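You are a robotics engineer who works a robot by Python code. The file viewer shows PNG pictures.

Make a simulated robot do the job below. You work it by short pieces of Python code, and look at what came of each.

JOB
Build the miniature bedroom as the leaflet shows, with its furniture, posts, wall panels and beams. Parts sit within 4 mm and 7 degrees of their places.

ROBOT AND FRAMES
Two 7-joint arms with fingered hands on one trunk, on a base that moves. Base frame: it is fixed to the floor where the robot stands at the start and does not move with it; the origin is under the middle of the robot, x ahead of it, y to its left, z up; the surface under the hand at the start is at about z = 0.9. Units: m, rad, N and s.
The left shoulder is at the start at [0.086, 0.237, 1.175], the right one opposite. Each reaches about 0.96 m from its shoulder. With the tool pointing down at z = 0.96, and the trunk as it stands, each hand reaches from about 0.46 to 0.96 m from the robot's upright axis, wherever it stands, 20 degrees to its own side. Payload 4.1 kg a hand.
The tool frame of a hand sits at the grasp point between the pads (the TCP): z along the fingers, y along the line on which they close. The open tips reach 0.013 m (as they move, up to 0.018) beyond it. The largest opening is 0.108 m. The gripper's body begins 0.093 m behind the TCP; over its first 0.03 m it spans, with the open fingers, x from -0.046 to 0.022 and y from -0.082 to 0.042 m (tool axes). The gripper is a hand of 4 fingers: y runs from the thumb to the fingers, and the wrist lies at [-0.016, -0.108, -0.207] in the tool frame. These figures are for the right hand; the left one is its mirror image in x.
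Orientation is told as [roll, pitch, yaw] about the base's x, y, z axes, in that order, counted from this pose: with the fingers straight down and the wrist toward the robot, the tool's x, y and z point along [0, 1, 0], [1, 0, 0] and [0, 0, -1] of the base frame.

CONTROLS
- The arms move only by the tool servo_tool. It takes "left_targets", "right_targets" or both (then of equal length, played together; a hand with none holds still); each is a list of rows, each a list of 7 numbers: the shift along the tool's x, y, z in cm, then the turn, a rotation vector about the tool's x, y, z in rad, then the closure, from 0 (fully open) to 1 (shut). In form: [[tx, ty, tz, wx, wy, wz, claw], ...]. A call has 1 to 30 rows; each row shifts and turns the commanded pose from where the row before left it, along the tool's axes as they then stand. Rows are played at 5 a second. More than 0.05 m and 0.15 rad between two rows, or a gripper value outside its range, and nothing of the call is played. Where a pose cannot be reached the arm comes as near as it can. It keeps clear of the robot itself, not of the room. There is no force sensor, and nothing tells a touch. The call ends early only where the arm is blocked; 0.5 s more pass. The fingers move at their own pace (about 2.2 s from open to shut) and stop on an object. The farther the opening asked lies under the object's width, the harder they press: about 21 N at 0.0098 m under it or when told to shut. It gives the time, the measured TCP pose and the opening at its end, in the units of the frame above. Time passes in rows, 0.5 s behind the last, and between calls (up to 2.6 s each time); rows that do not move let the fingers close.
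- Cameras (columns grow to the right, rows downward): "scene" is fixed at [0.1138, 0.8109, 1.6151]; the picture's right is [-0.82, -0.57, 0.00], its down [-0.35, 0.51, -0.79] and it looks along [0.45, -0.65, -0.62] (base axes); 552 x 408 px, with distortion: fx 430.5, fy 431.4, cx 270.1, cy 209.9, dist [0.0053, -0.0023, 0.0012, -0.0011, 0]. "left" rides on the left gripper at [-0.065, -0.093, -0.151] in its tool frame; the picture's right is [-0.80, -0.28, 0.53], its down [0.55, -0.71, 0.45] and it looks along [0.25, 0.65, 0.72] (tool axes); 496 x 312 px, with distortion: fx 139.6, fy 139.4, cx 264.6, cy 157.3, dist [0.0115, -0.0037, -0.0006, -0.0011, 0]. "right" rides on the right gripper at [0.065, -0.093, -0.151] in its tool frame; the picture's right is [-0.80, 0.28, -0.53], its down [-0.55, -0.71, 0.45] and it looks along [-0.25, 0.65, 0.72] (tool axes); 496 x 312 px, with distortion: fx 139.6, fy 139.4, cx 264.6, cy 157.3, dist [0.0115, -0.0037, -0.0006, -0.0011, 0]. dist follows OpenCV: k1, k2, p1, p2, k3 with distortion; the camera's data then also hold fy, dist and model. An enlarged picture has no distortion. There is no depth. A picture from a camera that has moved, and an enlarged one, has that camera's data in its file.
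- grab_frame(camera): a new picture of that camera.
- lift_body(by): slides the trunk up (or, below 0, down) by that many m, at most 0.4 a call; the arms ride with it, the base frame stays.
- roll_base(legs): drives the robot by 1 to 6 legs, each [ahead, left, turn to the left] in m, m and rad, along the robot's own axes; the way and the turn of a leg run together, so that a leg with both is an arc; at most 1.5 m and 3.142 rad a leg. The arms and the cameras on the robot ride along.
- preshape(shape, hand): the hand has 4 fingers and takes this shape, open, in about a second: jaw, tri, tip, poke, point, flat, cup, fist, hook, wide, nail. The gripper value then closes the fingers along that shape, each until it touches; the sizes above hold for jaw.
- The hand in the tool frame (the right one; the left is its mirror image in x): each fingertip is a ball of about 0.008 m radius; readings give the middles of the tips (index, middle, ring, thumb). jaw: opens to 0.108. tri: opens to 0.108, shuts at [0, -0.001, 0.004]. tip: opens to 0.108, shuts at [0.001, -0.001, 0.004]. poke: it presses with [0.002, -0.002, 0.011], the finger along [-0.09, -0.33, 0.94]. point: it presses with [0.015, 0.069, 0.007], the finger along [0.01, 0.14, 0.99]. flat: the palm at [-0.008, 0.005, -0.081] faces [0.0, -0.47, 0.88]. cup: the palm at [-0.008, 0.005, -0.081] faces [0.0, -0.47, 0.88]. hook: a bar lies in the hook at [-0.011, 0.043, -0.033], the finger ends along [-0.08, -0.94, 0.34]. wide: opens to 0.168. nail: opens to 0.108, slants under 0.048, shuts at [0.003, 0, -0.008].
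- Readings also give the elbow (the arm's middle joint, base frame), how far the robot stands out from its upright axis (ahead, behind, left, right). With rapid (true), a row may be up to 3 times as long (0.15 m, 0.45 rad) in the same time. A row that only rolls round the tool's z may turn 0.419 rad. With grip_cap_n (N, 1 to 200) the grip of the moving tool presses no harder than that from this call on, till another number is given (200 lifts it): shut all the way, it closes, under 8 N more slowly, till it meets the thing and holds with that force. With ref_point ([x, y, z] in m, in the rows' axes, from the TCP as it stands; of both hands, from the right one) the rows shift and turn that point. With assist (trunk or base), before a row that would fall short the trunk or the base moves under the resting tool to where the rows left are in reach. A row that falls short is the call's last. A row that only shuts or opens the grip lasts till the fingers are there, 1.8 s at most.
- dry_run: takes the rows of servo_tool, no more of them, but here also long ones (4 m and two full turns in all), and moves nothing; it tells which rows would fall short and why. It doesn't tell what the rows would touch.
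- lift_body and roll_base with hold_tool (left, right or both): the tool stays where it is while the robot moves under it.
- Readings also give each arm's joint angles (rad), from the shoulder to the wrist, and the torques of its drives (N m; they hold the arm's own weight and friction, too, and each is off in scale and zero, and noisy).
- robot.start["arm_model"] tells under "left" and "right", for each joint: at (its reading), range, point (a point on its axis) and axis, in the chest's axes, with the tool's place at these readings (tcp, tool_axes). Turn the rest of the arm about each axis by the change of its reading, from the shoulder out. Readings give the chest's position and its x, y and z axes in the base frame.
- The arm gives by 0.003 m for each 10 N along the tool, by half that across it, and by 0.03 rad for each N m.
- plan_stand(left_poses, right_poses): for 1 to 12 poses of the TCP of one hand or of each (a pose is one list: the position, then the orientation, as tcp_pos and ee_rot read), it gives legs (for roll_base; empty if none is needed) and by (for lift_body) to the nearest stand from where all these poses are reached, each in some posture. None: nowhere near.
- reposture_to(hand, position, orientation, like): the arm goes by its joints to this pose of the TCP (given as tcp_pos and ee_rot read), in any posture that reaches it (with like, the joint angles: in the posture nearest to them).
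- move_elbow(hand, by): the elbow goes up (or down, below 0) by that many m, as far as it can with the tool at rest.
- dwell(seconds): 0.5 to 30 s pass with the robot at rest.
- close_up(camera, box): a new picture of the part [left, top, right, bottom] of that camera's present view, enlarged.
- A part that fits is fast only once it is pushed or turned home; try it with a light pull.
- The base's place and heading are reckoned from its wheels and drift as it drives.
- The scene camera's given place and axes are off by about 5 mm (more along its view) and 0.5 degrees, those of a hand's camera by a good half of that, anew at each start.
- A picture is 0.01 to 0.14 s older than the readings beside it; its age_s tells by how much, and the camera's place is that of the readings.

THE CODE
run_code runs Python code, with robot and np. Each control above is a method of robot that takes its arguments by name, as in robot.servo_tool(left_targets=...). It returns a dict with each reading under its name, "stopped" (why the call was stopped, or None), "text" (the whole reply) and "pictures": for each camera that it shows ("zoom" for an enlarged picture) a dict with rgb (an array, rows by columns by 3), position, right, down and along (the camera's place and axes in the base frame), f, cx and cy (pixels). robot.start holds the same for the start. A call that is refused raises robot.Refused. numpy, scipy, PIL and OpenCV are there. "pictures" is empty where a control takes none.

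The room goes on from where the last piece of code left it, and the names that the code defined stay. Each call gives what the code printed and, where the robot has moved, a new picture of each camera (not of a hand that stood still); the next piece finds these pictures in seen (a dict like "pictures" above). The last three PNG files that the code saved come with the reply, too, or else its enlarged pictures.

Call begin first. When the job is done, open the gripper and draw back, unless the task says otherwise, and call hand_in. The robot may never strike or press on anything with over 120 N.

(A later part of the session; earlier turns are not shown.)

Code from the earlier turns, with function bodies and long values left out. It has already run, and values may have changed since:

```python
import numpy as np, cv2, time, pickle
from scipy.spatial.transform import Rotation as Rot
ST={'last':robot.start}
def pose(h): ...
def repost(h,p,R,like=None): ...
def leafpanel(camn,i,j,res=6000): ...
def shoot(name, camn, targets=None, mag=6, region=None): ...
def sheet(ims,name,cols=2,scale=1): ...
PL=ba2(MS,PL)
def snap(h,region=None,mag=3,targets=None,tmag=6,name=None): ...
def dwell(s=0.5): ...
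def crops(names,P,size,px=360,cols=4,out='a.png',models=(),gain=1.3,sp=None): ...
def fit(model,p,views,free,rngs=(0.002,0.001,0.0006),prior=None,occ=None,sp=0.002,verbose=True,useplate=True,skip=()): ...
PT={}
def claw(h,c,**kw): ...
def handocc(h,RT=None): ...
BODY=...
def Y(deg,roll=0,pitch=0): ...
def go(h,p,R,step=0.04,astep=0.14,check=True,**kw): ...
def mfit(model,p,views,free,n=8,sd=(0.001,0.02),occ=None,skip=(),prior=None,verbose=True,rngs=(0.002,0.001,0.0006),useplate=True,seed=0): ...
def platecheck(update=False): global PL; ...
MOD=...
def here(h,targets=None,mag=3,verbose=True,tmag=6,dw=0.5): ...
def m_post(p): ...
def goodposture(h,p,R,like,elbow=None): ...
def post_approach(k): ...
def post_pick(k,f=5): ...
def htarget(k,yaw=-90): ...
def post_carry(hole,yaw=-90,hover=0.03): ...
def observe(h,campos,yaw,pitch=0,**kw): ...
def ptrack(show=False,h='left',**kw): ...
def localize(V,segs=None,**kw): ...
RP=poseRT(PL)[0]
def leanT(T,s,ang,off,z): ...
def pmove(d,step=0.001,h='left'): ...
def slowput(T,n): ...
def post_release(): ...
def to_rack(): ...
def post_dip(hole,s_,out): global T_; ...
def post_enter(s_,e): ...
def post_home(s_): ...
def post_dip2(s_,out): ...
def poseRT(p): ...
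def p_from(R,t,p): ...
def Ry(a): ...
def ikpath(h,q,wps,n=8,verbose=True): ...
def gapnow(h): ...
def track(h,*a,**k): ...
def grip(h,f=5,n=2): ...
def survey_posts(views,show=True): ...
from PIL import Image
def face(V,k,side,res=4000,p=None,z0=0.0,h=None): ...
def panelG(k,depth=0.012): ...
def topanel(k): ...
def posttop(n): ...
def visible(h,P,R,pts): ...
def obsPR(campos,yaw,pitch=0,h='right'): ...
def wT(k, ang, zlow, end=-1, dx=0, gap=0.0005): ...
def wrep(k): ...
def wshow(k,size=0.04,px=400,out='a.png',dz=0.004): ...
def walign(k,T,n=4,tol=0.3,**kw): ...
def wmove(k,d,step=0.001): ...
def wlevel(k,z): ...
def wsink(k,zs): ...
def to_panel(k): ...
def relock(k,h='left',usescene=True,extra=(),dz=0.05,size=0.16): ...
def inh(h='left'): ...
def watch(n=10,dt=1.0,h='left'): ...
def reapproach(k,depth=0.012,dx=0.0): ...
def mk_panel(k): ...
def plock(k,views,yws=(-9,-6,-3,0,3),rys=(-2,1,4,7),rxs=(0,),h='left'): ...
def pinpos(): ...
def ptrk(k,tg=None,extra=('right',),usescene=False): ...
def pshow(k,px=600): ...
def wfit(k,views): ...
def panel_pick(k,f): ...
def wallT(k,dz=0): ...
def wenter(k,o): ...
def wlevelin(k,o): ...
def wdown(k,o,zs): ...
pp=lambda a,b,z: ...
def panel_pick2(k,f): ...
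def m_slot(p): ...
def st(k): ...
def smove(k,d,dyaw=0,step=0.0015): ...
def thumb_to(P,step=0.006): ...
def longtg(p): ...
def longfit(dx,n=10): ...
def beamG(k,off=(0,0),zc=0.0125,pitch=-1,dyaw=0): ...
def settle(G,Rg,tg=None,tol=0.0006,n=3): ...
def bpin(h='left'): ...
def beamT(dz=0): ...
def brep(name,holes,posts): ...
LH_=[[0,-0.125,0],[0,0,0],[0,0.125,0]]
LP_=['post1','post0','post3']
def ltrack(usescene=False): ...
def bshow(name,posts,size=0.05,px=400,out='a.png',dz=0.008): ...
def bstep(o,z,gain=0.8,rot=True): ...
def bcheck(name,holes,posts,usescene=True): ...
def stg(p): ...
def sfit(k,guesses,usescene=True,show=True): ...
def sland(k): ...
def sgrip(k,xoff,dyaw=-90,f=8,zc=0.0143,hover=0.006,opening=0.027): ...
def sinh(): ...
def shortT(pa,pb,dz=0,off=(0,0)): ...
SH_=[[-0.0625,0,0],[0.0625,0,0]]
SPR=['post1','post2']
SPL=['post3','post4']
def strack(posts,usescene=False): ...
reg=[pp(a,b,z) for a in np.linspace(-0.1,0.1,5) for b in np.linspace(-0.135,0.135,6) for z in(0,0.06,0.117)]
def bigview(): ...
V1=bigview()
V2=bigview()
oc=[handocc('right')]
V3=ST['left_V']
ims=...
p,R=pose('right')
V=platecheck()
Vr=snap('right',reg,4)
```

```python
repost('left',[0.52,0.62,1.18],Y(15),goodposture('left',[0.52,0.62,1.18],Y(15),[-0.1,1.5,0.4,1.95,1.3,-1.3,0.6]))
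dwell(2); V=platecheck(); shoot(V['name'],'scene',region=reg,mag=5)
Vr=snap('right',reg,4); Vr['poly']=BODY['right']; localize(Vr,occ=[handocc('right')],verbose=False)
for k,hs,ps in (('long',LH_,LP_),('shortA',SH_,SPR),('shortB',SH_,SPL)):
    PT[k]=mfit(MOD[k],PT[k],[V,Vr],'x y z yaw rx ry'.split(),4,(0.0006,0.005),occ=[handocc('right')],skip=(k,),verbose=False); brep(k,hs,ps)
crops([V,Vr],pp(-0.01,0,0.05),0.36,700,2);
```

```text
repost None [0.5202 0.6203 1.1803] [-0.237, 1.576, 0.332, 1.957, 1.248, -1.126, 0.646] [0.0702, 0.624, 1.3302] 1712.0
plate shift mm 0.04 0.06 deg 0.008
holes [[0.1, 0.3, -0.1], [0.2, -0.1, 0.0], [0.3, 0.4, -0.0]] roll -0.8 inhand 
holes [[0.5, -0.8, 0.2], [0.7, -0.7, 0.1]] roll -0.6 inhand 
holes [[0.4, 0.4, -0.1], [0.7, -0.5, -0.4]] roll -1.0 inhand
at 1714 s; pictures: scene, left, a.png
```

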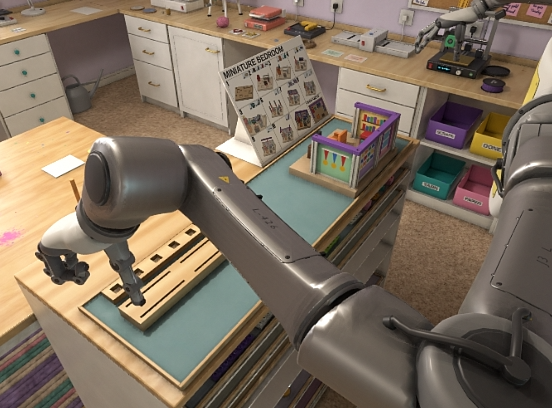

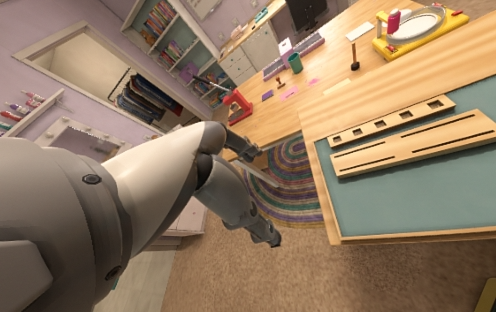

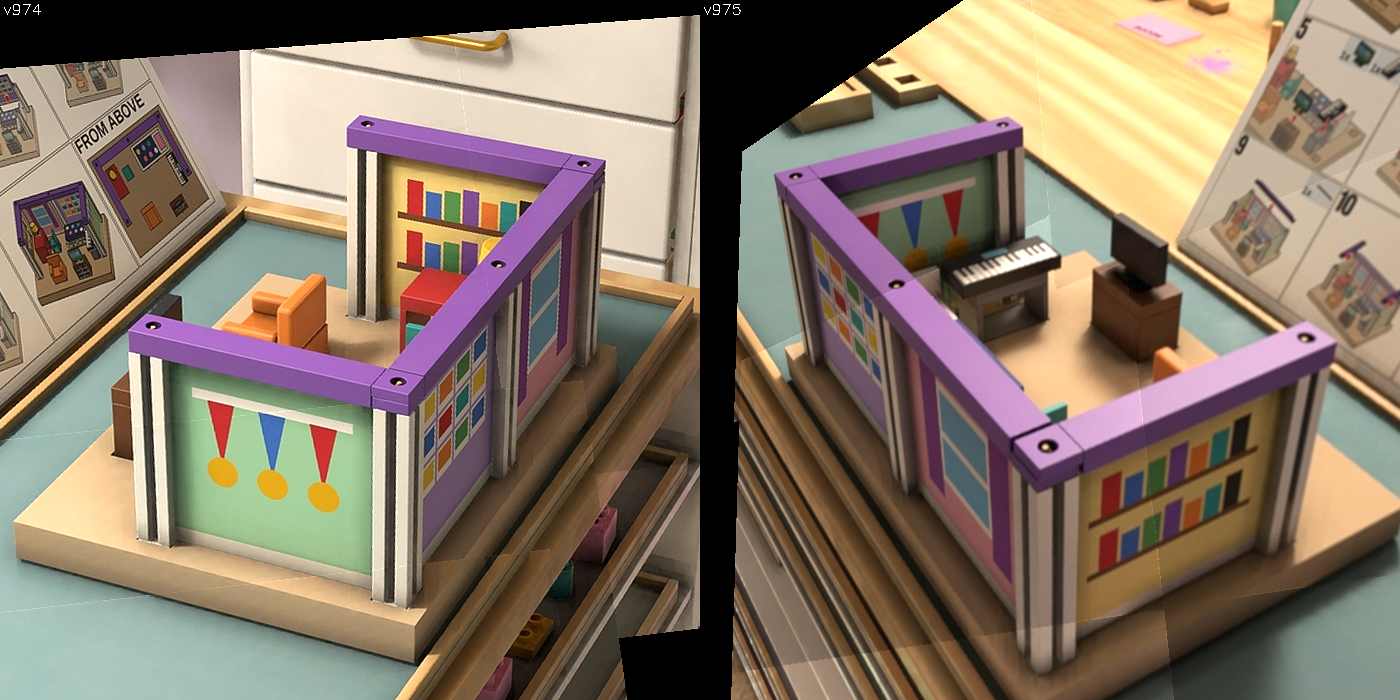

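Request:
hand_in()

```text
Handed in.
```

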